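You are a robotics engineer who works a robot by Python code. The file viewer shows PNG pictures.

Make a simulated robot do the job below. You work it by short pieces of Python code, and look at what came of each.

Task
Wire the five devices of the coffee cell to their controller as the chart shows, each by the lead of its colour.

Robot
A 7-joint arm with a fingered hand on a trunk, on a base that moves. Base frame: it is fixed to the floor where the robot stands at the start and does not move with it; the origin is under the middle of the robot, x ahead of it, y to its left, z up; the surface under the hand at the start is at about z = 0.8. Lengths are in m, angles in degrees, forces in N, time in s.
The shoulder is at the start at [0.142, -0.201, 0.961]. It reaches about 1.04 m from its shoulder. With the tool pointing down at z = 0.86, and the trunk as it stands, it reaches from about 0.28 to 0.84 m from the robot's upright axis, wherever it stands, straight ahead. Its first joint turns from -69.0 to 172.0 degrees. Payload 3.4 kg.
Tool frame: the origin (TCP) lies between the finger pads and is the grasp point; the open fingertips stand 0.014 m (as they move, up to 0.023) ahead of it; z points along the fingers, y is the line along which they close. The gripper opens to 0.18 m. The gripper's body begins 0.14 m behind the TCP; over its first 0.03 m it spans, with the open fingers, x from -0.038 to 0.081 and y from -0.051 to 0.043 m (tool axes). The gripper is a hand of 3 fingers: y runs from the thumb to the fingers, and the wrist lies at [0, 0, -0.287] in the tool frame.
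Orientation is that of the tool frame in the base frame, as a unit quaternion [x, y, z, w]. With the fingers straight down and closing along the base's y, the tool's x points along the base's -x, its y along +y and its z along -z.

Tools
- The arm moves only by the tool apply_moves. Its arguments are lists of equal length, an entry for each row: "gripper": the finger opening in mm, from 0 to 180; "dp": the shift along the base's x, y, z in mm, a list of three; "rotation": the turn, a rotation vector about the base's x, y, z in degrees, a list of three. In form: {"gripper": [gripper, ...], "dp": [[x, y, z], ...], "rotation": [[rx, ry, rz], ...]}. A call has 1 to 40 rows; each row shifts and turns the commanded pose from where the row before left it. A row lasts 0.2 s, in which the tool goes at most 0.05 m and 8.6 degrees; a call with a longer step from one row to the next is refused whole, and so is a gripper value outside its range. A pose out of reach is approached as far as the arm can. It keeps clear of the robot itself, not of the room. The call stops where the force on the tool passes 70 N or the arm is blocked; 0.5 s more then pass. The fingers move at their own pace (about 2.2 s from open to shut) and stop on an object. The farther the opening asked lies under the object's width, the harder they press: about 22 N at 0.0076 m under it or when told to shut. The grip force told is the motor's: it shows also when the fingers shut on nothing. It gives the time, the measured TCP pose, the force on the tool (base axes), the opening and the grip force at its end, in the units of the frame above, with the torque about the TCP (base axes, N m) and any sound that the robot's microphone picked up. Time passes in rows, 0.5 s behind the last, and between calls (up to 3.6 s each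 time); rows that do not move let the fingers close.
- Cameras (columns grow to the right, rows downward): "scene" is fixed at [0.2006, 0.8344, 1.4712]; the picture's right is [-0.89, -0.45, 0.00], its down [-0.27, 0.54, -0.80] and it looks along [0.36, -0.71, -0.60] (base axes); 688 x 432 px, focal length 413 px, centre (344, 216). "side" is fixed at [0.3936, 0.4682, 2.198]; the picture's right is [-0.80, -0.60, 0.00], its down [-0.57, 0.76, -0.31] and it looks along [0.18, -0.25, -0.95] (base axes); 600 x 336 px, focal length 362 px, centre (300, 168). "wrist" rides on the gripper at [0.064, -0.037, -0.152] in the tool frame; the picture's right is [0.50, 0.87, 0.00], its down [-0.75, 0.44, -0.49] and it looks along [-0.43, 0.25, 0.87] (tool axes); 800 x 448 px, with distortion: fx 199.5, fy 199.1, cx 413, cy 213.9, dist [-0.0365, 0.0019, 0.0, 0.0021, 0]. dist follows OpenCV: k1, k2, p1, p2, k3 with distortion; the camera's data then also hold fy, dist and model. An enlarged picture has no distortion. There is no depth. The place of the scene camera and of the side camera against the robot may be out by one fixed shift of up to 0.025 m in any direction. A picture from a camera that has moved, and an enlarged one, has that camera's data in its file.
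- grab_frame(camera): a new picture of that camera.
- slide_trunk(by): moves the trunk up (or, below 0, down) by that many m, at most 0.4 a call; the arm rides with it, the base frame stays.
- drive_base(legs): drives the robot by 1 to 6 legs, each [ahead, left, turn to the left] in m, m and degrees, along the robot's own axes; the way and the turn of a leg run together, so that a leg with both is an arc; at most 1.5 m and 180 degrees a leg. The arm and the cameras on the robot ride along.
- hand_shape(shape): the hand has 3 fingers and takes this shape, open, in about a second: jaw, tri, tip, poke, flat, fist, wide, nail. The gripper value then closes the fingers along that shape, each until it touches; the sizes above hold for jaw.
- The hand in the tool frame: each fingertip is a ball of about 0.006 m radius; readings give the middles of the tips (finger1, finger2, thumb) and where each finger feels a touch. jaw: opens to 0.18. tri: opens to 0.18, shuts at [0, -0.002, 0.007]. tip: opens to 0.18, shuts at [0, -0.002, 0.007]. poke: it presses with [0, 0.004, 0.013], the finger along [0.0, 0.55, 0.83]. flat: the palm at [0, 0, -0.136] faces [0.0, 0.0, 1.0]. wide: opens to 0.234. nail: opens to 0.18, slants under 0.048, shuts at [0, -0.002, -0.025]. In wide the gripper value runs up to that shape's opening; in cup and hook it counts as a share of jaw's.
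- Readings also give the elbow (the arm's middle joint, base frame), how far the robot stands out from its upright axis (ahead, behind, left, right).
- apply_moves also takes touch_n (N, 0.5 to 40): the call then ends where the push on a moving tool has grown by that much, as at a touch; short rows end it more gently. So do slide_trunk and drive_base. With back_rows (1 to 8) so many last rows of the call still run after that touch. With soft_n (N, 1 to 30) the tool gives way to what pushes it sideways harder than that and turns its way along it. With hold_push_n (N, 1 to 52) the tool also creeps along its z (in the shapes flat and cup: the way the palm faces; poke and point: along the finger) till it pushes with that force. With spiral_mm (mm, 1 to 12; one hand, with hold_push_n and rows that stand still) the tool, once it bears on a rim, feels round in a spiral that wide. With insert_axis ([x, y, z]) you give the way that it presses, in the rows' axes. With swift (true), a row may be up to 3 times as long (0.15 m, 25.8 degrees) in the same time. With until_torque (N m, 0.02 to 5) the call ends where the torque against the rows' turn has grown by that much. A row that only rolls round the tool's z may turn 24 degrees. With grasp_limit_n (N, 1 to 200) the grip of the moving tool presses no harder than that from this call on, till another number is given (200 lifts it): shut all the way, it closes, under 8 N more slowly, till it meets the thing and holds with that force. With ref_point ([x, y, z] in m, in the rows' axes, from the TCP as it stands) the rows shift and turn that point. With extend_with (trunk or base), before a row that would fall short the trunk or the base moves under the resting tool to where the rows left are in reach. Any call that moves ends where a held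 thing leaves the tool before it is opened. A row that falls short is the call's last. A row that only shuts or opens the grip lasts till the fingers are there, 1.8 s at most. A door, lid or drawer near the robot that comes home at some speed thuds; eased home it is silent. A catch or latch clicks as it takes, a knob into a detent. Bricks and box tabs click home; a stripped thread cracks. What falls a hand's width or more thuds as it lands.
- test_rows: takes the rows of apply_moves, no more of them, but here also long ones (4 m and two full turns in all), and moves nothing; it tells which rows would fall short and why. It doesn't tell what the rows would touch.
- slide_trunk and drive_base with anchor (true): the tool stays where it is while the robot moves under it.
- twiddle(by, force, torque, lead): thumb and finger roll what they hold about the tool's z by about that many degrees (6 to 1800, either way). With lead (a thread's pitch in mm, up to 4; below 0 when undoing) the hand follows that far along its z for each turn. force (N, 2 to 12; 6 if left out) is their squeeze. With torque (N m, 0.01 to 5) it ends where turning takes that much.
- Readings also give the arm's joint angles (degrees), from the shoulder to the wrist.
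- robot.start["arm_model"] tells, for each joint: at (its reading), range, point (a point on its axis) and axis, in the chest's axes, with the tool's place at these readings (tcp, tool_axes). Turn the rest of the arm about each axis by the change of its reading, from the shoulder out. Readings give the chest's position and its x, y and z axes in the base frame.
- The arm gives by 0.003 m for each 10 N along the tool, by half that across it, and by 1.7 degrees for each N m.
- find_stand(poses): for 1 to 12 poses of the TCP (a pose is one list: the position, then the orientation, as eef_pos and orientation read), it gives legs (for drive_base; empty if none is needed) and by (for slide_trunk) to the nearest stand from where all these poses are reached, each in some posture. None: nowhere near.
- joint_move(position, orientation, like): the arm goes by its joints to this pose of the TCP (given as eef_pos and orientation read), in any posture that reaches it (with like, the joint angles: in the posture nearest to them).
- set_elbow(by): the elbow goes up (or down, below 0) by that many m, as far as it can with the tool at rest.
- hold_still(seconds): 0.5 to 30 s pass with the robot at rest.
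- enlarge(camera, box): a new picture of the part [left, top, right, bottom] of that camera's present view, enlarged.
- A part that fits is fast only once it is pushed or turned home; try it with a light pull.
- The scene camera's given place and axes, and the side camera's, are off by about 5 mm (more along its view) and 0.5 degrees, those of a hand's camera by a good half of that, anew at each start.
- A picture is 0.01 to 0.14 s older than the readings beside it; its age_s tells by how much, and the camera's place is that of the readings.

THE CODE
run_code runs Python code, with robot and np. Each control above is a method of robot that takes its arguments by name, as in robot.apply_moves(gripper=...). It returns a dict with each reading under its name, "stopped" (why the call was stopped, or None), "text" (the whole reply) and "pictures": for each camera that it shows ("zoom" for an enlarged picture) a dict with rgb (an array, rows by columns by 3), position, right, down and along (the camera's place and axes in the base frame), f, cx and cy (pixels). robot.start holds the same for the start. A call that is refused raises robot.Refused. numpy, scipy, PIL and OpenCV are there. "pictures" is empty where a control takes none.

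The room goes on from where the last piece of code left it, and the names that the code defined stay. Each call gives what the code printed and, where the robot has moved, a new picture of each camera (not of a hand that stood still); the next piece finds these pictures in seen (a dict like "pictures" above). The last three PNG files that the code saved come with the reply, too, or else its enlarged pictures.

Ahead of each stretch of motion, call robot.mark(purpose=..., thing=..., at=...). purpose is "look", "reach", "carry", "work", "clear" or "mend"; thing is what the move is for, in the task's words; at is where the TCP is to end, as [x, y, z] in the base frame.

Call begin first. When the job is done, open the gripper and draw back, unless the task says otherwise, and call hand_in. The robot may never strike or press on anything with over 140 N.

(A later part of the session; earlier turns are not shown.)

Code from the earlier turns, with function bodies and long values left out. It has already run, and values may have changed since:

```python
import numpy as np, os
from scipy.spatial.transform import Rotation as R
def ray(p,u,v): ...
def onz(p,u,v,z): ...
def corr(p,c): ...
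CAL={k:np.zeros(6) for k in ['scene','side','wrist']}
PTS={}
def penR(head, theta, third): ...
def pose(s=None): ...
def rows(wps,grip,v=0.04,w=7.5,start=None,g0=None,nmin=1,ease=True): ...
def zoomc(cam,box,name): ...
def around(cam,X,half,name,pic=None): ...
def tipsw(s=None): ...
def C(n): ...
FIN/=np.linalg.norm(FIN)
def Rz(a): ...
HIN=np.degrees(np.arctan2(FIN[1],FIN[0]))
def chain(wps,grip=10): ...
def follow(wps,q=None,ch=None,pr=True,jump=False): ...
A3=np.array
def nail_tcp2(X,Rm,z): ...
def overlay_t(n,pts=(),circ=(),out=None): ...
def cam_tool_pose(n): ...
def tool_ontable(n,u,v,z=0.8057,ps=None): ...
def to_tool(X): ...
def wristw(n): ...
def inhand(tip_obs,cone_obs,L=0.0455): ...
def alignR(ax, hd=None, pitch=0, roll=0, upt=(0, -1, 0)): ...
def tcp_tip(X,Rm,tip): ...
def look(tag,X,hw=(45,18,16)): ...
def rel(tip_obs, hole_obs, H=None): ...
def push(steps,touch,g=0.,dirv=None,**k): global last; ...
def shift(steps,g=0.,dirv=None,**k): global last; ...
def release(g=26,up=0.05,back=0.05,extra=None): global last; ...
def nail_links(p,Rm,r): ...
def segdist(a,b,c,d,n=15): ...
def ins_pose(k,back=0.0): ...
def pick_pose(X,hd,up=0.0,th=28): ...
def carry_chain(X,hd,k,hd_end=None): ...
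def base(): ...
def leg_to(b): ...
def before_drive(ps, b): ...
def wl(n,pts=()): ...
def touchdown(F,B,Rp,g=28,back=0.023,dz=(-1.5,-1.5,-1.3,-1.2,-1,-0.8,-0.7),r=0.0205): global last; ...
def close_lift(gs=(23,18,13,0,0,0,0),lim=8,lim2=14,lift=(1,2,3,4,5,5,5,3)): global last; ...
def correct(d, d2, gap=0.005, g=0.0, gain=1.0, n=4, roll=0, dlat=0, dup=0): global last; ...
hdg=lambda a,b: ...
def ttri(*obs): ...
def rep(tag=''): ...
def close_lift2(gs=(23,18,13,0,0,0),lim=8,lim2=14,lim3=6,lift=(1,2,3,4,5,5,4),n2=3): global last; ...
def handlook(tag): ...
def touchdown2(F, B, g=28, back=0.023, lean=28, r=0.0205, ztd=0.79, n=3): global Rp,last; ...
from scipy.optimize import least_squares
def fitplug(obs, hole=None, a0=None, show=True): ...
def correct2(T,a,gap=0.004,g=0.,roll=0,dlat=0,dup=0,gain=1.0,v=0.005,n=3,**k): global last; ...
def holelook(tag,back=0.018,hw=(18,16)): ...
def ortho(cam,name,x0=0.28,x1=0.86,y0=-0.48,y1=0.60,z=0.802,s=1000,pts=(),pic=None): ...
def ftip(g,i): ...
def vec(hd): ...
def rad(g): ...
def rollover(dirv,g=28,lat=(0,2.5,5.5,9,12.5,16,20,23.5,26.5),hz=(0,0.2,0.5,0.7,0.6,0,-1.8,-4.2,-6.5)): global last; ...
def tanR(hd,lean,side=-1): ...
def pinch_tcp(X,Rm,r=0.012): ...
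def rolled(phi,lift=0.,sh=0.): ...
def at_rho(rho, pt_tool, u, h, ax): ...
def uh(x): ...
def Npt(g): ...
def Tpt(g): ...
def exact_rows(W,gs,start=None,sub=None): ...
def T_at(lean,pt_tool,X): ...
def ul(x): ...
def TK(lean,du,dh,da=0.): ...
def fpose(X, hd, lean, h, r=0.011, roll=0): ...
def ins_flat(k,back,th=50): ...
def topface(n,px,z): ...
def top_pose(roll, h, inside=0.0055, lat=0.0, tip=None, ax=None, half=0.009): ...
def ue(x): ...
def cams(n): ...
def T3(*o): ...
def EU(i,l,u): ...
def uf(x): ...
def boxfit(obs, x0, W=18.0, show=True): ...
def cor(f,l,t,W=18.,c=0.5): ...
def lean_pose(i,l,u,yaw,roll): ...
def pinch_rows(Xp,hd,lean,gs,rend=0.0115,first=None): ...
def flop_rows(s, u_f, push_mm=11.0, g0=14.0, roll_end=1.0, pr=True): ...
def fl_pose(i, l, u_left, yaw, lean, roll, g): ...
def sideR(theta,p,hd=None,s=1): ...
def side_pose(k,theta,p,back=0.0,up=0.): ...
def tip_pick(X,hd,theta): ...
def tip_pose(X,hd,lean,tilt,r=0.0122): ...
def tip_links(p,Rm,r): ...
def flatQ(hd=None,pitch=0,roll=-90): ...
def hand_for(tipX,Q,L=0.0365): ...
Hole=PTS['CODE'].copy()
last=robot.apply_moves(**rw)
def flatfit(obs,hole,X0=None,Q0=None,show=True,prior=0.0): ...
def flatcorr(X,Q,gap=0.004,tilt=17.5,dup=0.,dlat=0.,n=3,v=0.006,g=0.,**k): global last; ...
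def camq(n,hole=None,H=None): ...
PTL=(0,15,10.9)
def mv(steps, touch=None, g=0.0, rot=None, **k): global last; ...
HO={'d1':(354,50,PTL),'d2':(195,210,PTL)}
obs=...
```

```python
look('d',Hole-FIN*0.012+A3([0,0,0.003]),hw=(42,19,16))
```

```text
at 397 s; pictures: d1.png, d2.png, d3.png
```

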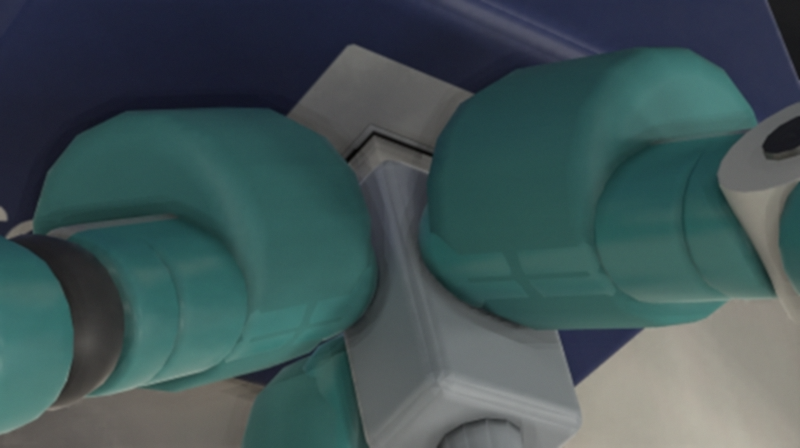

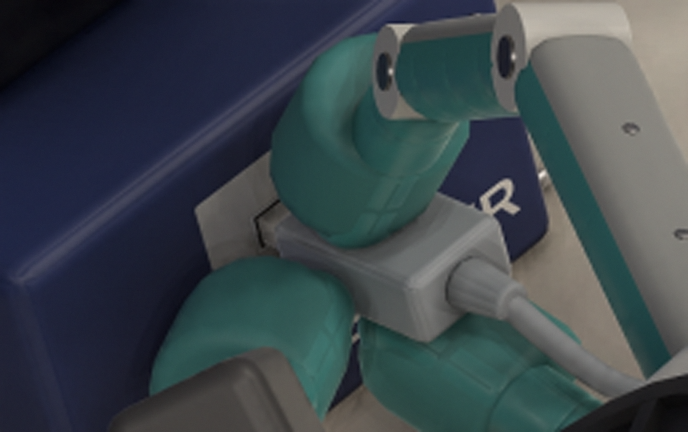

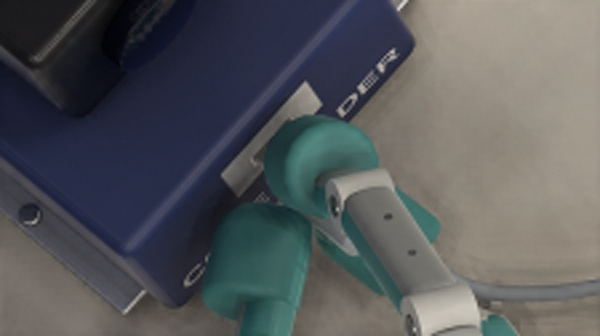

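```python
HO={'d1':(349,44,PTL),'d2':(195,210,PTL)}
obs=[('d1',386,162,cor(1,-1,1)),('d1',441,379,cor(0,-1,1)),('d1',580,418,cor(0,-1,-1)),
('d2',407,279,cor(0,-1,1)),('d2',422,343,cor(0,1,1)),('d2',497,216,cor(0,-1,-1)),('d2',279,232,cor(1,-1,1))]
X,Q,T=flatfit(obs,HO)
print(last['moment'],last['joint angles'])
```

```text
tip in,left,up [ 2.6 -0.4 -0.8] yaw -0.5 pitch -3.6 roll -88.2 rms 0.32 | moved in hand [-1.4  6.1 -0.3] [ 0.1 -4.  -5.6]
res [0.3 0.4 0.5 0.8 1.1 0.3 0.3]
[-0.04, -0.05, 0.02] [-29.4, 135.9, 47.2, 114.9, -147.0, 84.8, 15.7]
at 397 s; pictures: none, as the robot has not moved
```

```python
mv([(0.8,0,-0.7),(1.0,0,-0.6),(1.2,0,-0.4),(1.5,0,0),(1.5,0,0),(1.5,0,0),(1.5,0,0),(1.5,0,0),(1.2,0,0)],16,grasp_limit_n=14)
```

```text
moved in,left,up [8.9 1.4 1. ] F [-11.1, 1.6, 2.8] | None | ['grasp_force: 13.9', 'fingertips: [[0.011, 0.0081, 0.006], [-0.0087, 0.0064, 0.0063], [-0.0005, -0.002, 0.0032]]', 'touch: [[0.0081, 0.0082, 0.0084], [-0.0057, 0.0064, 0.0053], [0.0004, 0.002, 0.0066]]', 'heard: snap']
at 400 s; pictures: scene, wrist, side
```

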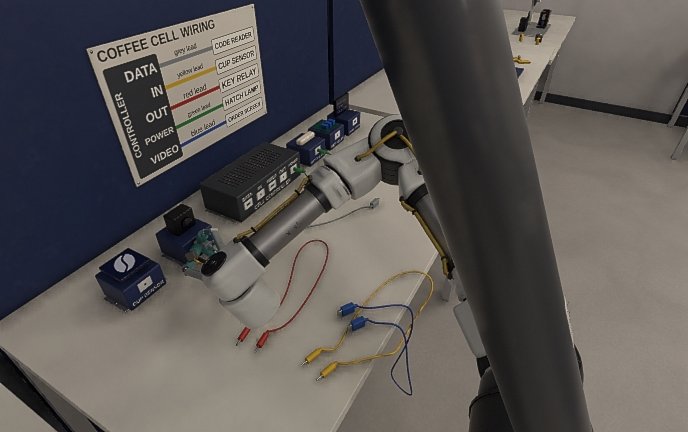

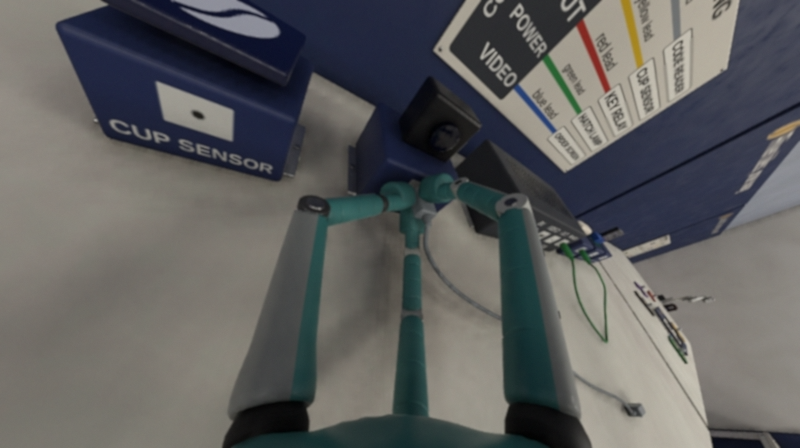

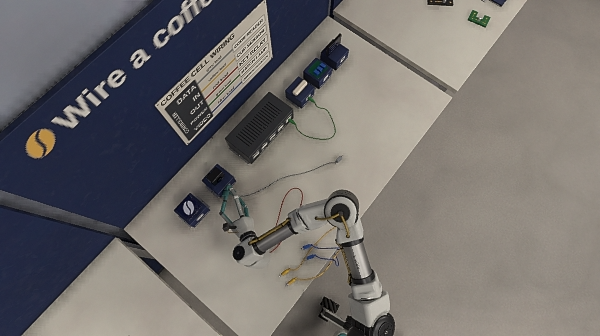

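```python
look('d',Hole-FIN*0.012+A3([0,0,0.003]),hw=(42,19,16))
```

```text
at 400 s; pictures: d1.png, d2.png, d3.png
```

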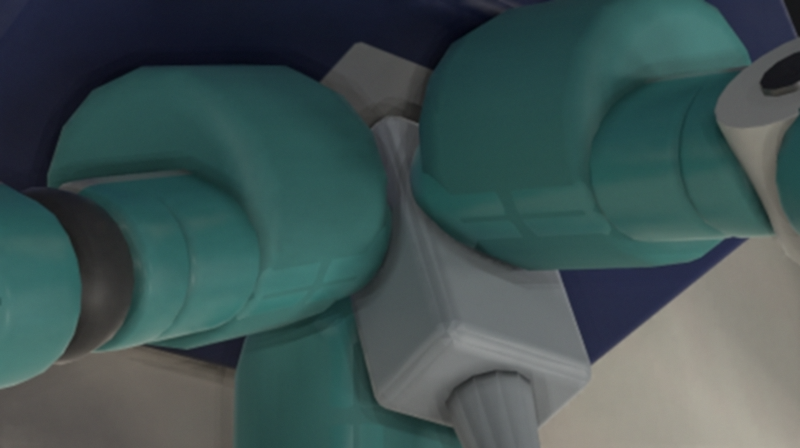

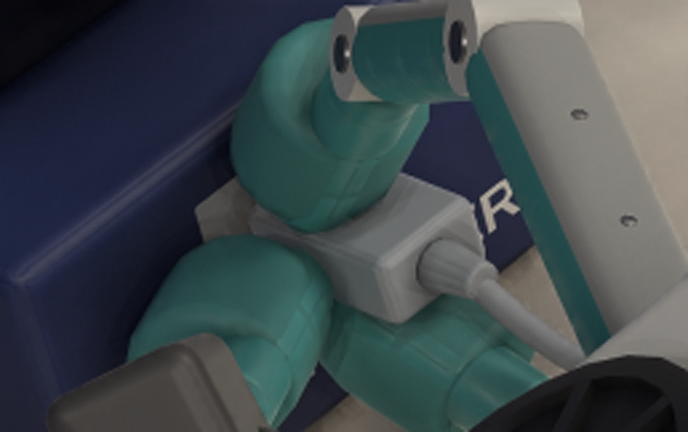

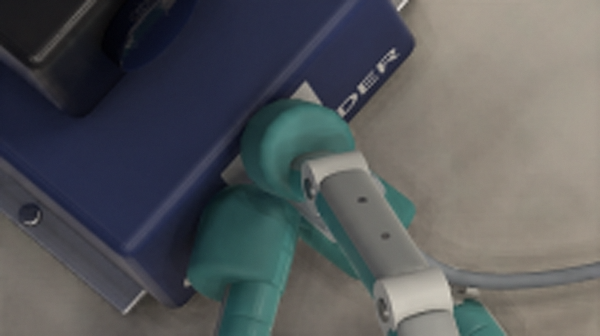

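```python
HO={'d1':(358,42,PTL),'d2':(195,210,PTL)}
obs=[('d1',390,118,cor(1,-1,1)),('d1',378,402,cor(0,1,1)),('d1',453,330,cor(0,-1,1)),('d1',590,372,cor(0,-1,-1)),
('d2',378,257,cor(0,-1,1)),('d2',395,324,cor(0,1,1)),('d2',470,200,cor(0,-1,-1)),('d2',252,209,cor(1,-1,1))]
X,Q,T=flatfit(obs,HO)
mv([(-2.2,0,0.3),(-2.2,0,0.3),(-1.4,0,0.2),(0,0,0),(0,0,0)],grasp_limit_n=9)
p0,R0=pose(); print(np.round(tip_links(p0,R0,0.0115)[1],4))
```

```text
tip in,left,up [ 8.1 -1.2 -0.6] yaw -1.0 pitch -4.1 roll -87.6 rms 0.42 | moved in hand [-4.8  4.4 -0.8] [ 0.7 -3.5 -6.1]
res [0.1 1.3 0.2 0.6 1.2 1.  0.2 0.5]
moved in,left,up [-0.5 -1.4 -1.2] F [-1.3, 0.6, 1.8] | None | ['mean force: [-1.51, 1.48, 1.79]', 'grasp_force: 9.3', 'fingertips: [[0.0113, 0.0064, 0.0054], [-0.0082, 0.005, 0.0062], [0.0003, -0.0046, 0.0063]]', 'touch: [[0.008, 0.0067, 0.0068], [-0.0055, 0.0054, 0.0058], [-0.0001, 0.0002, 0.0069]]']
[[0.7903 0.357  0.8307]
 [0.7591 0.3519 0.8134]
 [0.7067 0.3639 0.8123]]
at 401 s; pictures: scene, wrist, side
```

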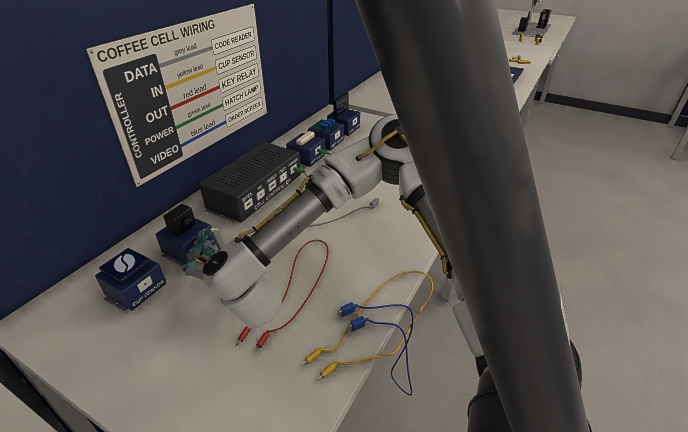

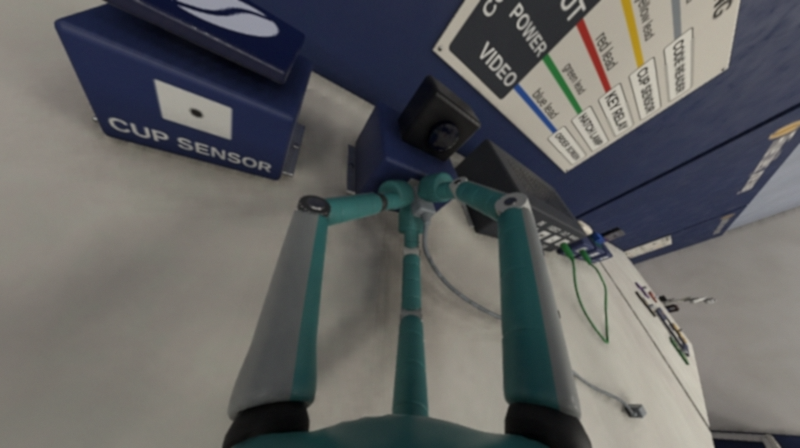

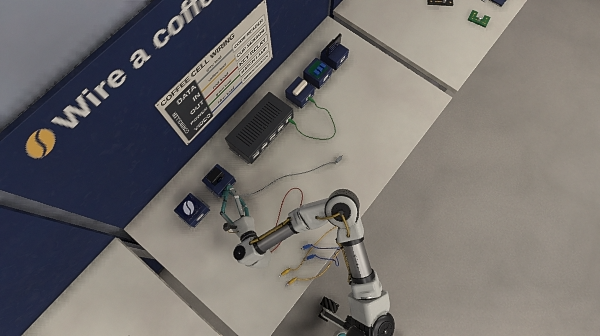

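```python
mv([(-1.3,-0.2,0.2),(-1.2,-0.2,0.2),(0,0,0),(0,0,0)])
zoomc('wrist',[395,172,445,215],'e1'); around('scene',Hole-FIN*0.012,19,'e2')
```

```text
moved in,left,up [-1.9 -0.5 -1.3] F [3.8, 0.9, 1.7] | None | ['mean force: [3.07, 0.51, 2.03]', 'grasp_force: 8.6', 'fingertips: [[0.0113, 0.0064, 0.0054], [-0.0083, 0.0055, 0.007], [0.0002, -0.0048, 0.0059]]', 'touch: [[0.0077, 0.0067, 0.0071], [-0.0051, 0.0054, 0.0056], [-0.0007, 0.0, 0.0079]]']
at 402 s; pictures: scene, wrist, side, e1.png, e2.png
```

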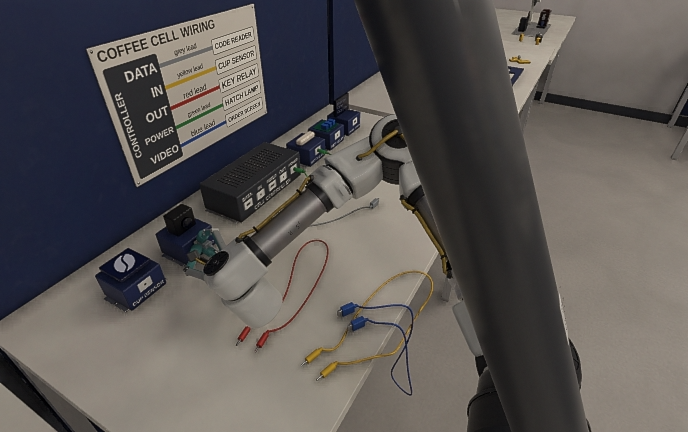

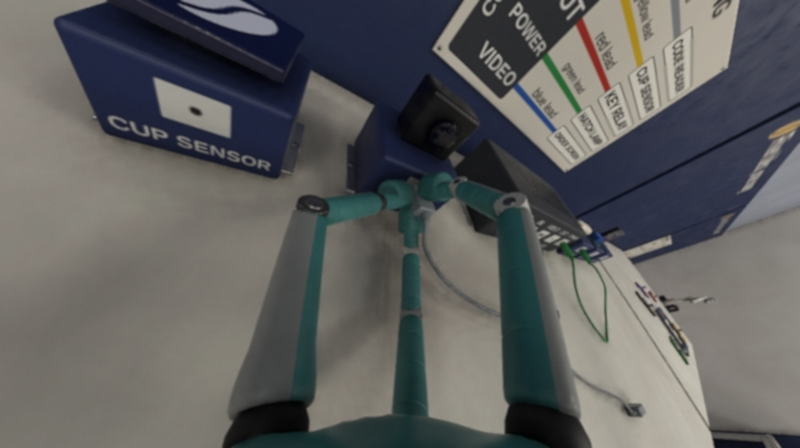

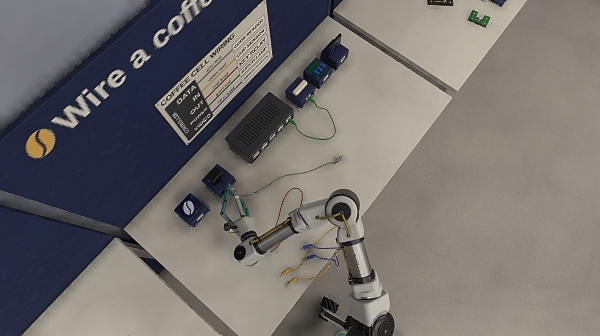

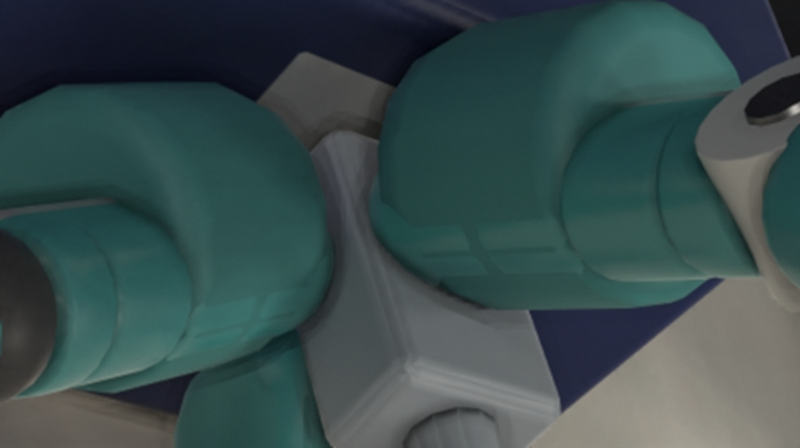

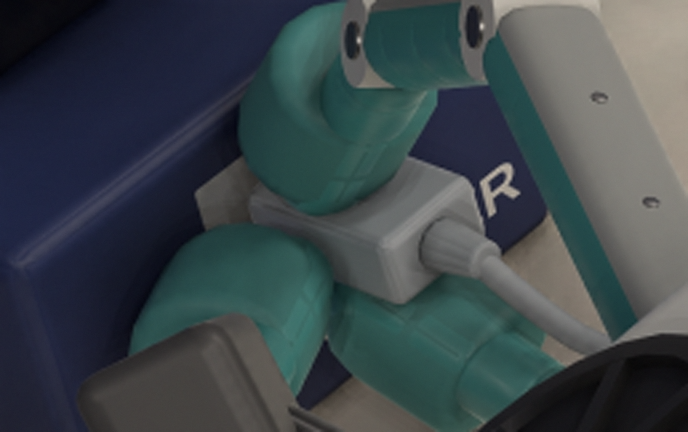

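```python
G=onz(corr(seen['scene'],CAL['scene']),376,203,0.81); print(G)
around('scene',G,20,'d2'); around('side',G,18,'d3'); ortho('side','o1',x0=0.3,x1=0.9,y0=-0.3,y1=0.6)
```

```text
[ 0.5275 -0.0089  0.81  ]
at 402 s; pictures: d2.png, d3.png, o1.png
```

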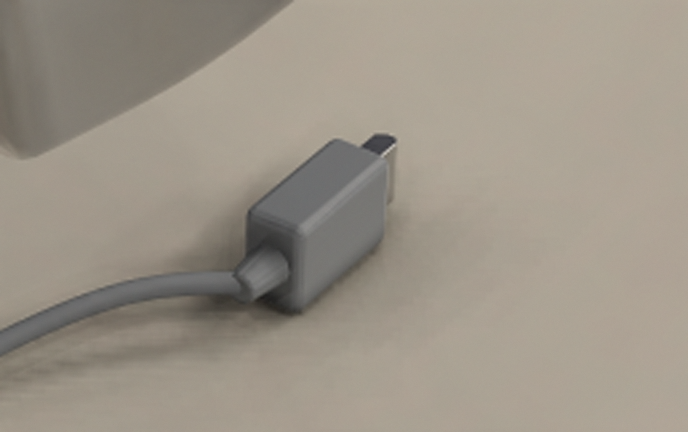

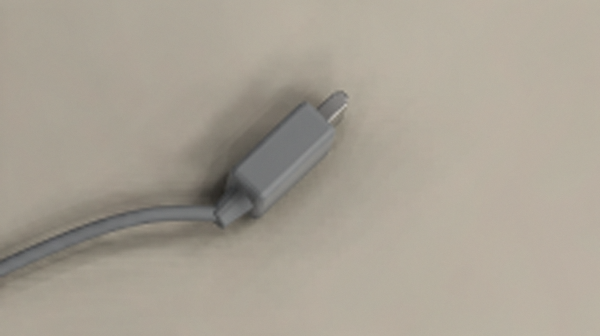

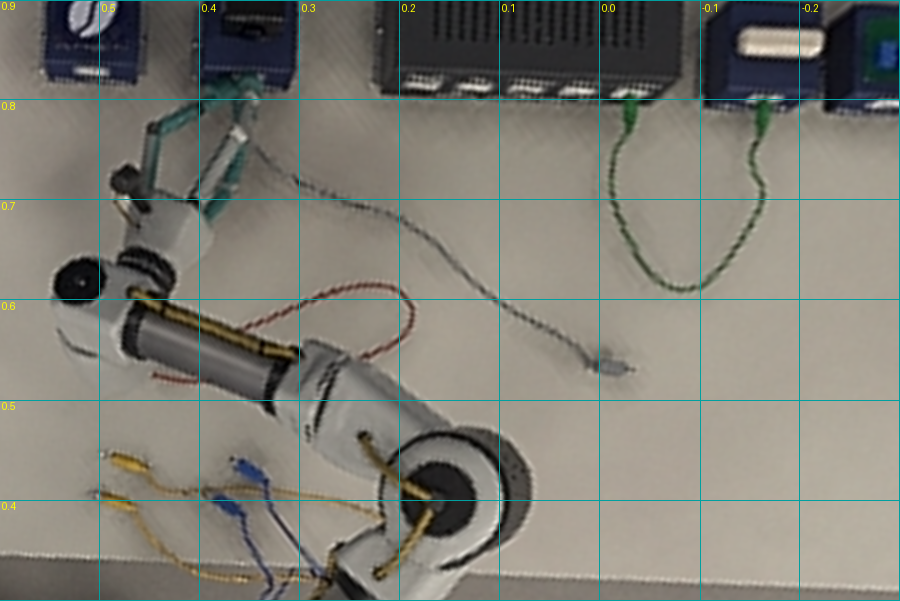

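```python
def tablefit(obs,X0,hd0,W=18.):
    # plug standing on edge on the table: x, y, heading only
    cm={n:cams(n) for n in set(o[0] for o in obs)}
    def un(x): return A3([X0[0]+x[0]/1000,X0[1]+x[1]/1000,0.8+W/2000+x[3]/1000]),Rz(hd0+x[2])
    def res(x):
        X,Q=un(x); r=[]
        for n,u,v,m in obs:
            o,d=ray(cm[n],u,v); P=X+Q@A3(m,float)/1000; r+=list(((P-o)-d*((P-o)@d))*1000)
        return np.r_[r,x[3]*3]
    s=least_squares(res,np.zeros(4)); X,Q=un(s.x)
    print('rear',X.round(4),'heading',round(hd0+s.x[2],1),'rms',np.sqrt(np.mean(s.fun**2)).round(2)); return X,Q,hd0+s.x[2]
obs=[('d2',335,140,cor(1,1,1)),('d2',385,158,cor(1,-1,1)),('d2',249,212,cor(0,1,1)),('d2',300,229,cor(0,-1,1)),('d2',297,313,cor(0,-1,-1)),('d2',382,240,cor(1,-1,-1)),
('d3',305,101,cor(1,1,1)),('d3',330,124,cor(1,-1,1)),('d3',233,174,cor(0,1,1)),('d3',258,196,cor(0,-1,1)),('d3',257,218,cor(0,-1,-1))]
Xg,Qg,hg=tablefit(obs,G,-95)
p0,R0=pose()
def pitch_up(Rm,deg):
    ax=np.cross([0,0,1.],Rm[:,2]); ax/=np.linalg.norm(ax); return R.from_rotvec(ax*np.radians(deg)).as_matrix()@Rm
Xp=Xg+Qg@A3([8,0,3.5])/1000
for lean,tilt in ((62,5),(58,5)):
    pk=tip_pose(Xp,hg,lean,tilt)
    hv=(pk[0]-Qg[:,0]*0.012+A3([0,0,0.03]),pk[1])
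    Wr=[(p0+A3([-0.012,0.022,0.003]),pitch_up(R0,3)),(p0+A3([-0.045,0.03,0.04]),pitch_up(R0,8)),
        (A3([0.65,0.22,0.93]),R.from_rotvec(vec(-55)[0]*np.radians(-40)).as_matrix()@penR(-55,60,'thumb')),hv,pk]
    print(lean); o=follow(Wr); print(robot.test_rows(**chain(Wr,30))['text'][:300])
```

```text
rear [0.5338 0.0068 0.8088] heading -98.2 rms 0.51
62
[ -31.  136.   51.  114. -143.   85.   13.] err 0.0 margin 11 elbow [0.4  0.22 1.11] wrist [0.53 0.5  0.94]
[ -26.  133.   55.  117. -134.   87.    6.] err 0.0 margin 14 elbow [0.37 0.2  1.13] wrist [0.51 0.51 1.  ]
[ -15.  141.   38.  100. -112.  109.   76.] err 0.0 margin 6 elbow [0.36 0.24 1.18] wrist [0.58 0.48 1.04]
[   4.  126.    5.  102. -113.   99.  123.] err 0.0 margin 7 elbow [0.26 0.14 1.16] wrist [0.55 0.27 0.98]
[   1.  125.    3.  102. -114.   96.  125.] err 0.0 margin 19 elbow [0.27 0.14 1.15] wrist [0.55 0.25 0.95]
every row is in reach
fingertips at the last pose, as now bent (base frame): [[0.521, -0.001, 0.812], [0.539, -0.004, 0.813], [0.531, -0.008, 0.822]]
58
[ -31.  136.   51.  114. -143.   85.   13.] err 0.0 margin 11 elbow [0.4  0.22 1.11] wrist [0.53 0.5  0.94]
[ -26.  133.   55.  117. -134.   87.    6.] err 0.0 margin 14 elbow [0.37 0.2  1.13] wrist [0.51 0.51 1.  ]
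[ -15.  141.   38.  100. -112.  109.   76.] err 0.0 margin 6 elbow [0.36 0.24 1.18] wrist [0.58 0.48 1.04]
[   7.  124.    4.  101. -112.   98.  120.] err 0.0 margin 8 elbow [0.25 0.13 1.16] wrist [0.55 0.25 1.  ]
[   4.  123.    2.  101. -113.   95.  122.] err 0.0 margin 20 elbow [0.26 0.13 1.15] wrist [0.55 0.24 0.97]
every row is in reach
fingertips at the last pose, as now bent (base frame): [[0.521, -0.001, 0.812], [0.539, -0.004, 0.813], [0.531, -0.008, 0.822]]
at 402 s; pictures: scene, wrist, side
```

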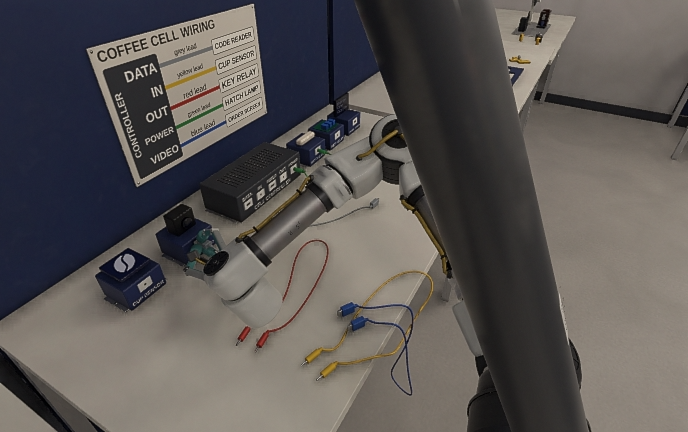

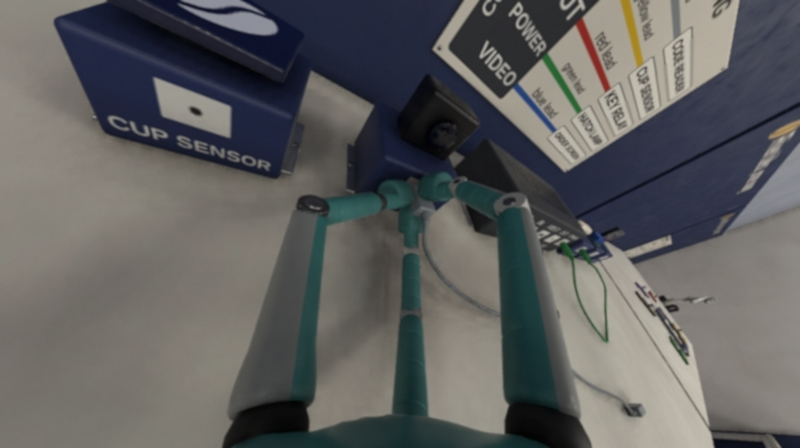

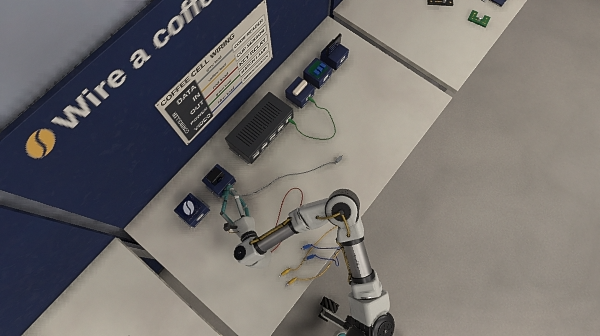

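```python
p0,R0=pose()
pk=tip_pose(Xp,hg,60,12,r=0.022); hv=(pk[0]-Qg[:,0]*0.008+A3([0,0,0.022]),pk[1])
robot.mark(purpose="clear",thing="grey lead's plug in the CODE READER",at=[float(x) for x in p0+A3([-0.045,0.03,0.04])])
R1=pitch_up(R0,1.5); p1=p0+FIN*0.001+A3([0,0,0.0005])
r1=exact_rows([(p1,R1),(p1+A3([-0.002,0.004,0.0003]),pitch_up(R0,2.2))],[21.,21.])
st=(p1+A3([-0.002,0.004,0.0003]),pitch_up(R0,2.2))
r2=rows([(p0+A3([-0.012,0.022,0.002]),pitch_up(R0,3)),(p0+A3([-0.045,0.03,0.04]),pitch_up(R0,8))],21,v=0.022,start=st)
last=robot.apply_moves(**{k:r1[k]+r2[k] for k in r1},grasp_limit_n=200); rep('clear')
robot.mark(purpose="reach",thing="grey lead's other plug",at=[float(x) for x in pk[0]])
Wr=[(A3([0.65,0.22,0.92]),R.from_rotvec(vec(-55)[0]*np.radians(-40)).as_matrix()@penR(-55,60,'thumb')),(hv[0]+A3([0.005,0.035,0.03]),hv[1]),hv]
rw=rows(Wr,33,v=0.04,w=7.5); print(len(rw['dp']),robot.test_rows(**rw)['text'][:60])
last=robot.apply_moves(**rw); rep('hover')
```

```text
clear None [0.7436, 0.3932, 0.881] [-0.1, 0.2, 0.0] ['clock: 404.2', 'opening: 0.0226', 'grasp_force: 0.0', 'fingertips: [[0.0144, 0.0079, 0.0064], [-0.0141, 0.0075, 0.0068], [-0.0001, -0.0169, 0.0071]]']
22 every row is in reach
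fingertips at the last pose, as now be
hover None [0.5343, 0.0065, 0.8464] [0.3, -1.0, -0.1] ['clock: 409.0', 'opening: 0.0343', 'grasp_force: 0.0', 'fingertips: [[0.02, 0.0105, 0.0069], [-0.0201, 0.0114, 0.0073], [-0.001, -0.0236, 0.0073]]']
at 409 s; pictures: scene, wrist, side
```

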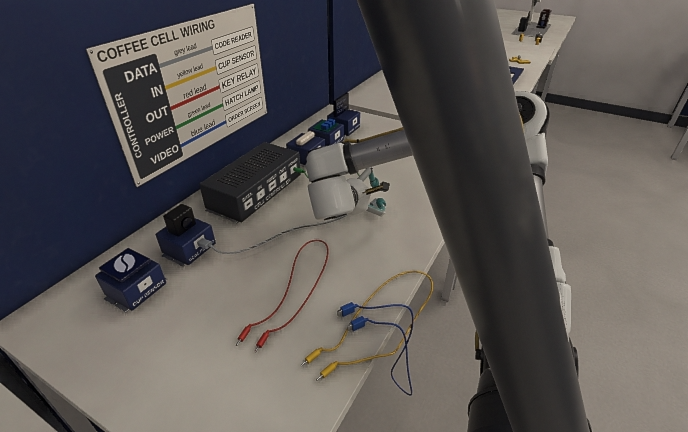

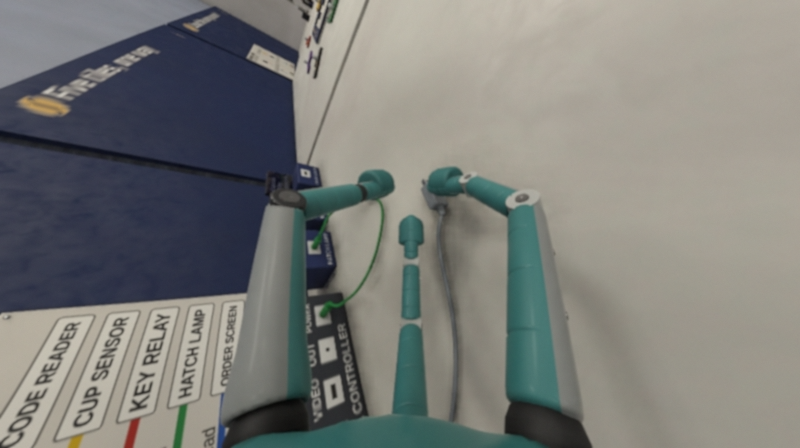

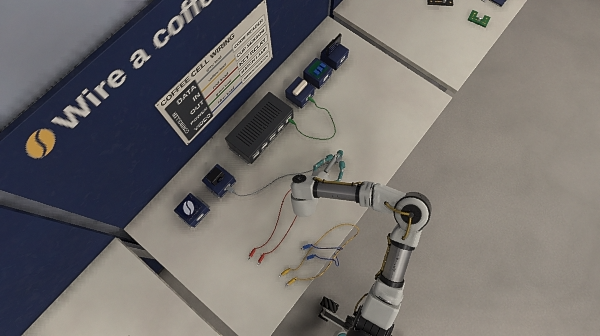

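```python
look('d',Xg+Qg[:,0]*0.012+A3([0,0,0.003]),hw=(40,22,18))
```

```text
at 409 s; pictures: d1.png, d2.png, d3.png
```

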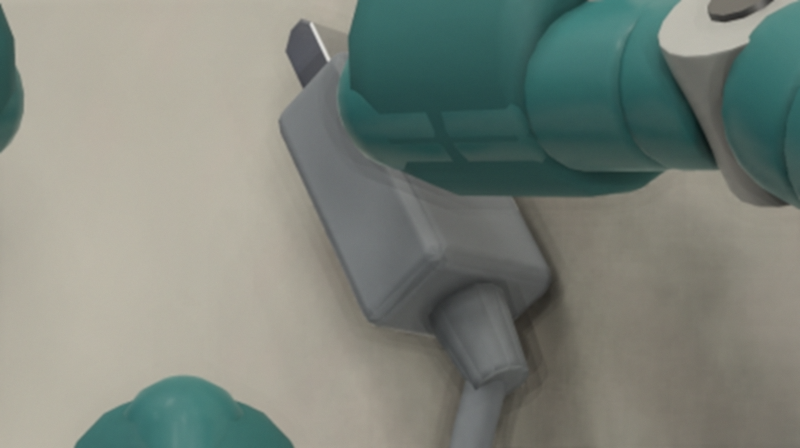

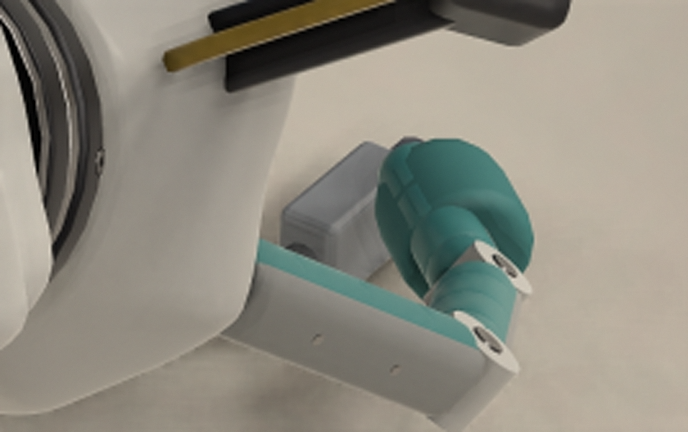

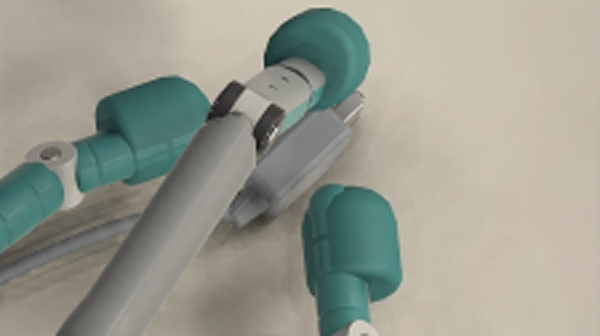

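```python
obs=[('d1',281,122,cor(1,1,1)),('d1',338,58,cor(1,-1,1)),('d1',372,320,cor(0,1,1)),('d1',437,256,cor(0,-1,1)),('d1',550,272,cor(0,-1,-1)),
('d2',367,143,cor(1,1,1)),('d2',283,211,cor(0,1,1)),('d2',334,230,cor(0,-1,1)),
('d3',349,130,cor(1,-1,1)),('d3',275,203,cor(0,-1,1)),('d3',250,180,cor(0,1,1))]
Xb,Qb=boxfit(obs,(Xg,hg,0,0))
Xw,Qw,hw_=tablefit([o for o in obs if o[0]=='d1'],Xg,hg)
for t in tipsw(): print((Qb.T@(t-Xb)*1000).round(1),(Qw.T@(t-Xw)*1000).round(1))
# fixed cameras: where are the finger tips against the arm's reading?
print(ttri(('d2',400,160),('d3',330,200))); print(tipsw()[0])
```

```text
rear [-264.1, -170.7, -69.0] [0.5328 0.0052 0.81  ] yaw -96.0 pitch 0.8 roll -2.0 rms 0.32 cam shifts [ 0.6  1.7 -1.8 -0.   2.7 -0.7]
rear [0.5336 0.0041 0.809 ] heading -98.1 rms 0.28
[  3.6 -18.9  23. ] [  2.3 -19.   24.7]
[-4.9 20.3 23.8] [-6.1 20.2 24. ]
[16.9  4.1 53. ] [15.2  5.  54.1]
tool [17.5 10.2  5.5] radial 20.2 [0.7, 0.7] world [0.5169 0.0058 0.8347]
[0.5169 0.0058 0.8347]
[0.5145 0.0046 0.8337]
at 409 s; pictures: none, as the robot has not moved
```

```python
def tip_grab(Xr,hd,lean=60,tilt=12,x=7.5,z=3.3,y=0.5,lim=6,pre=3):
    global last
    Q=Rz(hd); Xp=Xr+Q@A3([x,y,z])/1000; p0,R0=pose()
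    a0=tip_pose(Xp+A3([0,0,0.004]),hd,lean,tilt,r=0.023)
    r1=rows([a0],33,v=0.009,w=5,nmin=pre)
    W=[tip_pose(Xp+A3([0,0,dz]),hd,lean,tilt,r=r) for r,dz in ((0.0195,0.0015),(0.016,0.0003),(0.0128,0),(0.0128,0),(0.0128,0))]
    r2=exact_rows(W,[27.,21.,0.,0.,0.],start=a0)
    last=robot.apply_moves(**{k:r1[k]+r2[k] for k in r1},grasp_limit_n=lim); rep('pinched')
    for t in tipsw(): print((Q.T@(t-Xr)*1000).round(1))
Xg2=A3([0.5333,0.0045,0.8092]); hg2=-97.6
tip_grab(Xg2,hg2)
```

```text
pinched None [0.5322, -0.0025, 0.8191] [0.4, -1.0, -0.6] ['clock: 411.7', 'opening: 0.0091', 'grasp_force: 5.8', 'fingertips: [[0.0117, 0.0047, 0.0065], [-0.0096, 0.0048, 0.0071], [0.0005, -0.0072, 0.007]]', 'touch: [[0.0061, 0.0047, 0.0072], [-0.0061, 0.0061, 0.0063], [0.0008, -0.0032, 0.0095]]']
[ 12.6 -11.    2.6]
[ 8.8 10.   2.1]
[16.7  1.3 12.6]
at 412 s; pictures: scene, wrist, side
```

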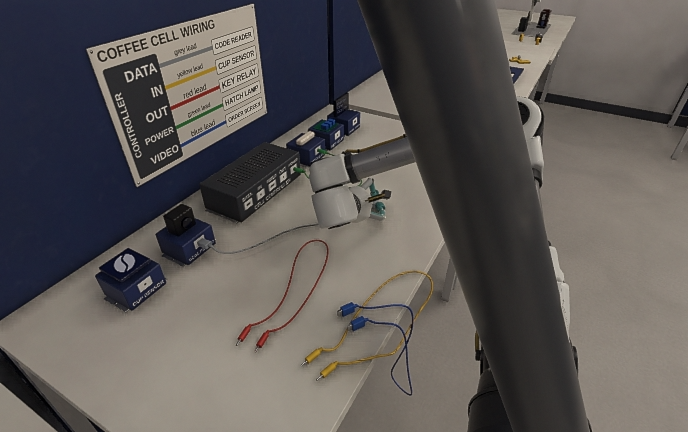

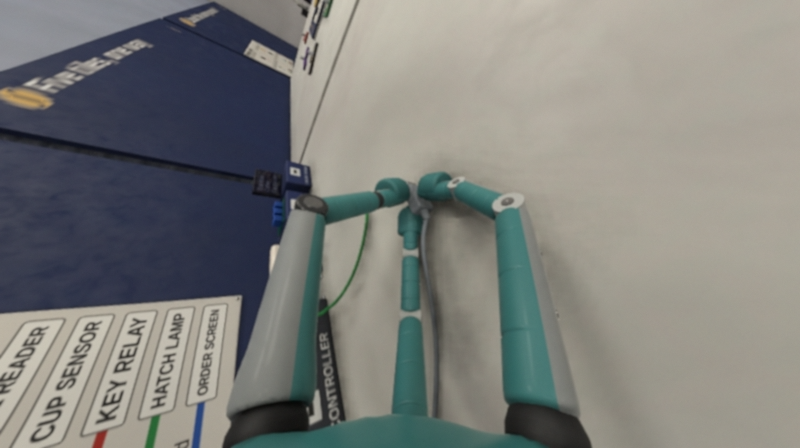

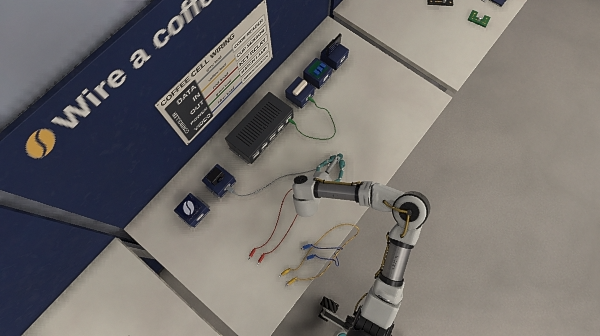

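```python
look('d',Xg2+Qg[:,0]*0.012+A3([0,0,0.003]),hw=(40,22,18))
```

```text
at 412 s; pictures: d1.png, d2.png, d3.png
```

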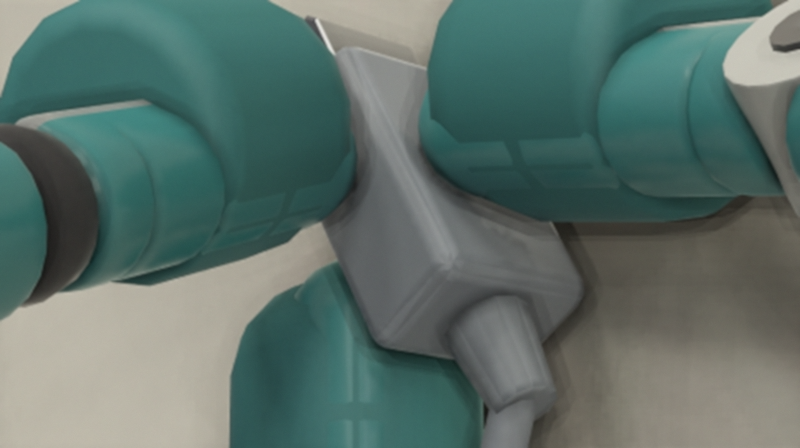

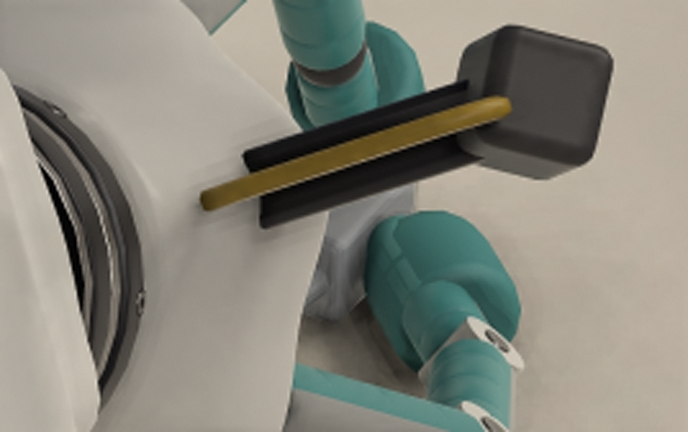

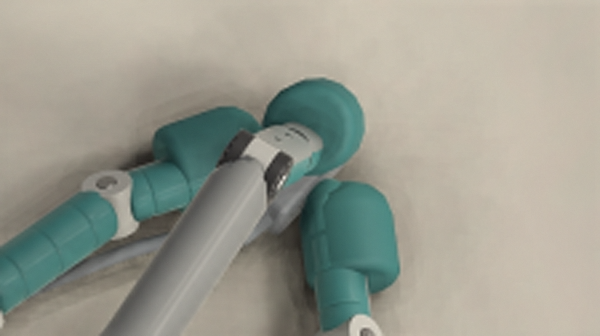

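```python
Qt=R.from_matrix(np.array([[0.08,-0.997,0.02],[-0.42,-0.05,-0.906],[0.904,0.065,-0.423]])).as_matrix()
Xt=A3([0.001,0.0053,0.0068])-Qt@A3([0.0105,0,0.003]); Qt_flat,Xt_flat=Qt.copy(),Xt.copy()
Hole=PTS['DATA'].copy(); p0,R0=pose()
tip0=p0+R0@(Xt+Qt[:,0]*0.0365); print(tip0, R.from_matrix(R0@Qt).as_euler('ZYX',degrees=True))
W=[(p0+A3([0.002,0.006,0.04]),R0),
   hand_for(A3([0.60,0.04,0.945]),flatQ(-55,-4,-25)),
   hand_for(A3([0.715,0.135,0.925]),flatQ(-16,-10,-65)),
   hand_for(Hole-FIN*0.035+A3([0,0,0.018]),flatQ(HIN,-13,-89)),
   hand_for(Hole-FIN*0.013+A3([0,0,0.003]),flatQ(HIN,-13,-90))]
for a,b in W:
    L=tip_links(a,b,0.0125); print(a.round(3),'f2',L[1].round(3).tolist(),'th',L[2,1].round(3))
Wf=W+[hand_for(Hole+FIN*0.0095-A3([0,0,0.006]),flatQ(HIN,-13,-90))]
o=follow(Wf); print(np.round(o[-1][3],3)); print(np.round(tip_links(*Wf[-1],0.0125),4))
rw=rows(W,0,v=0.032,w=7); print(len(rw['dp'])); print(robot.test_rows(**rw)['text'][:200])
```

```text
[ 0.5312 -0.0314  0.8057] [-90.5386   5.2991   0.4245]
[0.534 0.004 0.859] f2 [[0.545, 0.003, 0.851], [0.569, 0.03, 0.848], [0.582, 0.079, 0.865]] th [ 0.535 -0.005  0.903]
[0.588 0.067 0.956] f2 [[0.593, 0.071, 0.945], [0.593, 0.104, 0.931], [0.578, 0.155, 0.94]] th [0.608 0.073 0.996]
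[0.69  0.153 0.934] f2 [[0.688, 0.15, 0.921], [0.66, 0.163, 0.902], [0.616, 0.193, 0.904]] th [0.708 0.19  0.951]
[0.74  0.198 0.863] f2 [[0.738, 0.19, 0.852], [0.707, 0.187, 0.835], [0.655, 0.201, 0.834]] th [0.746 0.243 0.862]
[0.762 0.197 0.848] f2 [[0.76, 0.189, 0.837], [0.728, 0.185, 0.82], [0.677, 0.199, 0.819]] th [0.767 0.242 0.846]
[  14.  123.   -1.  107. -116.   95.  116.] err 0.0 margin 20 elbow [0.22 0.12 1.16] wrist [0.52 0.25 1.  ]
[  28.  126.    1.  114. -117.   86.   69.] err 0.0 margin 20 elbow [0.17 0.13 1.19] wrist [0.47 0.29 1.09]
[  18.  124.    9.  117. -129.   71.   23.] err 0.0 margin 21 elbow [0.21 0.12 1.17] wrist [0.48 0.32 1.05]
[  -0.  124.   14.  121. -151.   69.   16.] err 0.0 margin 13 elbow [0.28 0.14 1.15] wrist [0.5  0.33 0.94]
[  -7.  124.   18.  117. -153.   68.   15.] err 0.0 margin 11 elbow [0.3  0.14 1.14] wrist [0.52 0.33 0.92]
[ -12.  125.   22.  113. -154.   67.   15.] err 0.0 margin 10 elbow [0.31 0.15 1.13] wrist [0.54 0.33 0.92]
[[0.102 0.505 0.96 ]
 [0.113 0.431 0.96 ]
 [0.164 0.342 1.013]
 [0.313 0.146 1.127]
 [0.411 0.196 1.085]
 [0.54  0.328 0.915]
 [0.587 0.303 0.901]]
[[[0.7889 0.1886 0.8487]
  [0.7732 0.1846 0.8809]
  [0.7317 0.199  0.9115]]

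 [[0.7823 0.1884 0.828 ]
  [0.751  0.1841 0.8108]
  [0.6993 0.1983 0.8096]]

 [[0.7937 0.2052 0.8356]
  [0.7898 0.241  0.8366]
  [0.7558 0.281  0.8472]]]
24
every row is in reach
fingertips at the last pose, as now bent (base frame): [[0.768, 0.189, 0.858], [0.762, 0.189, 0.838], [0.77, 0.2, 0.846]]
at 412 s; pictures: scene, wrist, side
```

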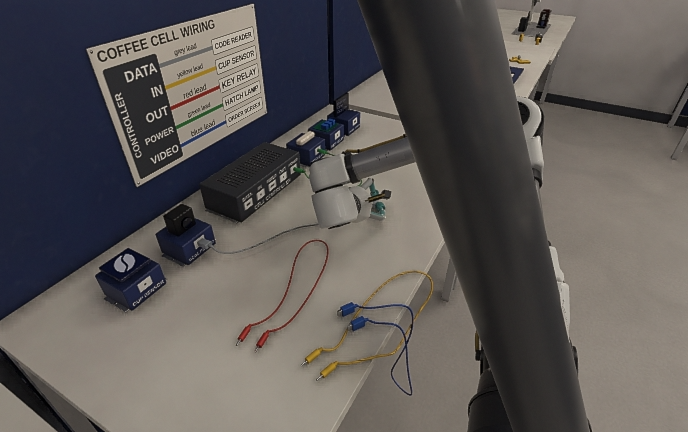

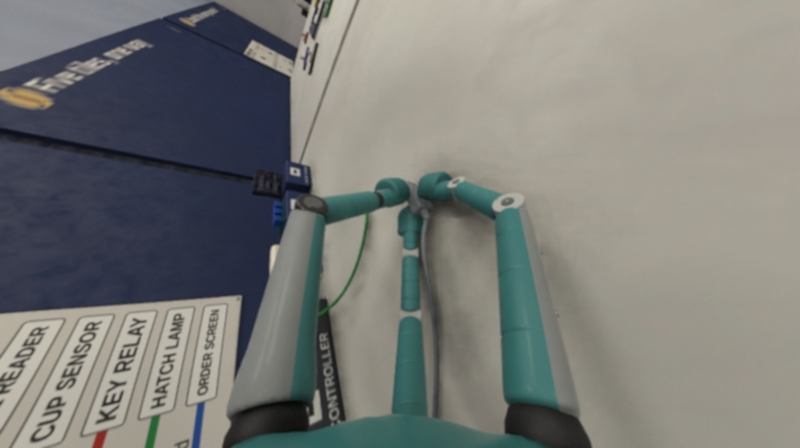

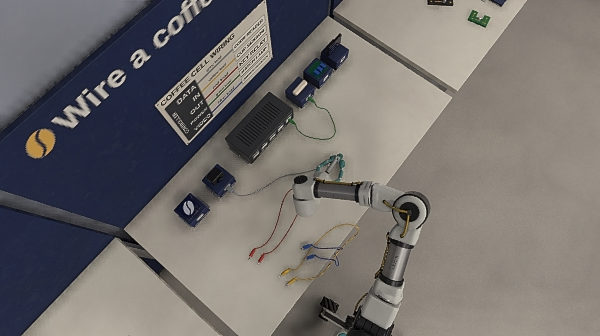

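```python
robot.mark(purpose="carry",thing="grey lead's other plug to DATA",at=[float(x) for x in Wf[-1][0]])
last=robot.apply_moves(**rw); rep('hover')
```

```text
hover None [0.7597, 0.1964, 0.8479] [-0.2, 0.1, -0.6] ['clock: 417.2', 'opening: 0.0072', 'grasp_force: 5.4', 'fingertips: [[0.0102, 0.0062, 0.0064], [-0.0096, 0.0048, 0.0071], [0.0001, -0.005, 0.0059]]', 'touch: [[0.0062, 0.0059, 0.0075], [-0.0061, 0.0055, 0.0053], [-0.0004, -0.001, 0.008]]']
at 417 s; pictures: scene, wrist, side
```

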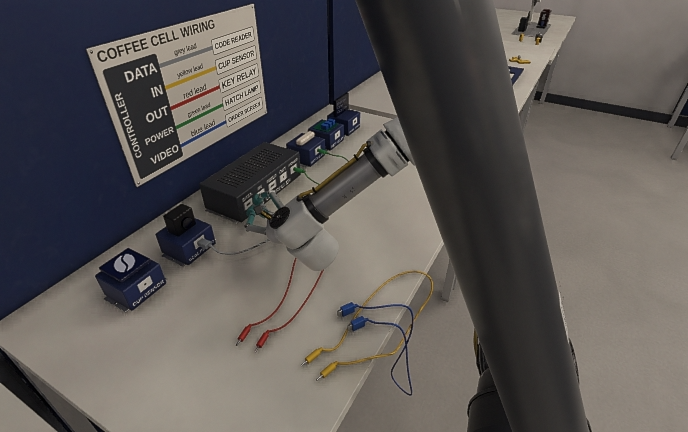

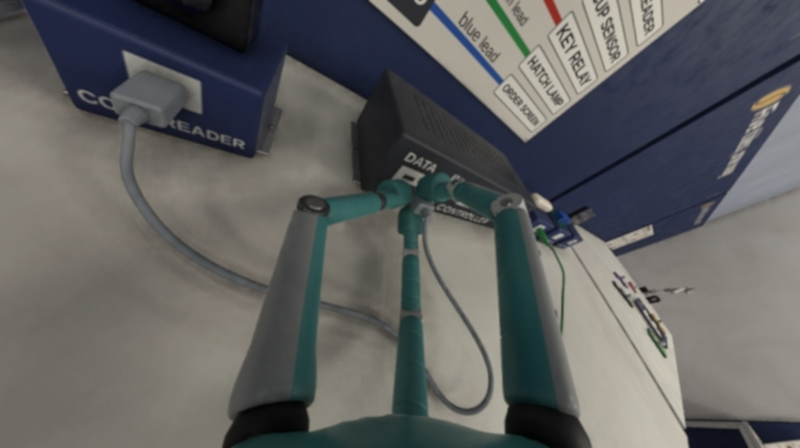

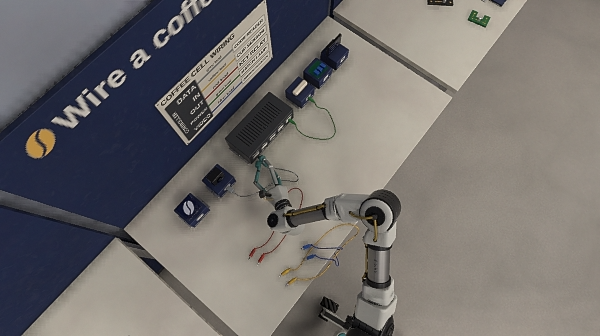

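```python
look('d',Hole-FIN*0.022+A3([0,0,0.004]),hw=(48,21,17))
```

```text
at 417 s; pictures: d1.png, d2.png, d3.png
```

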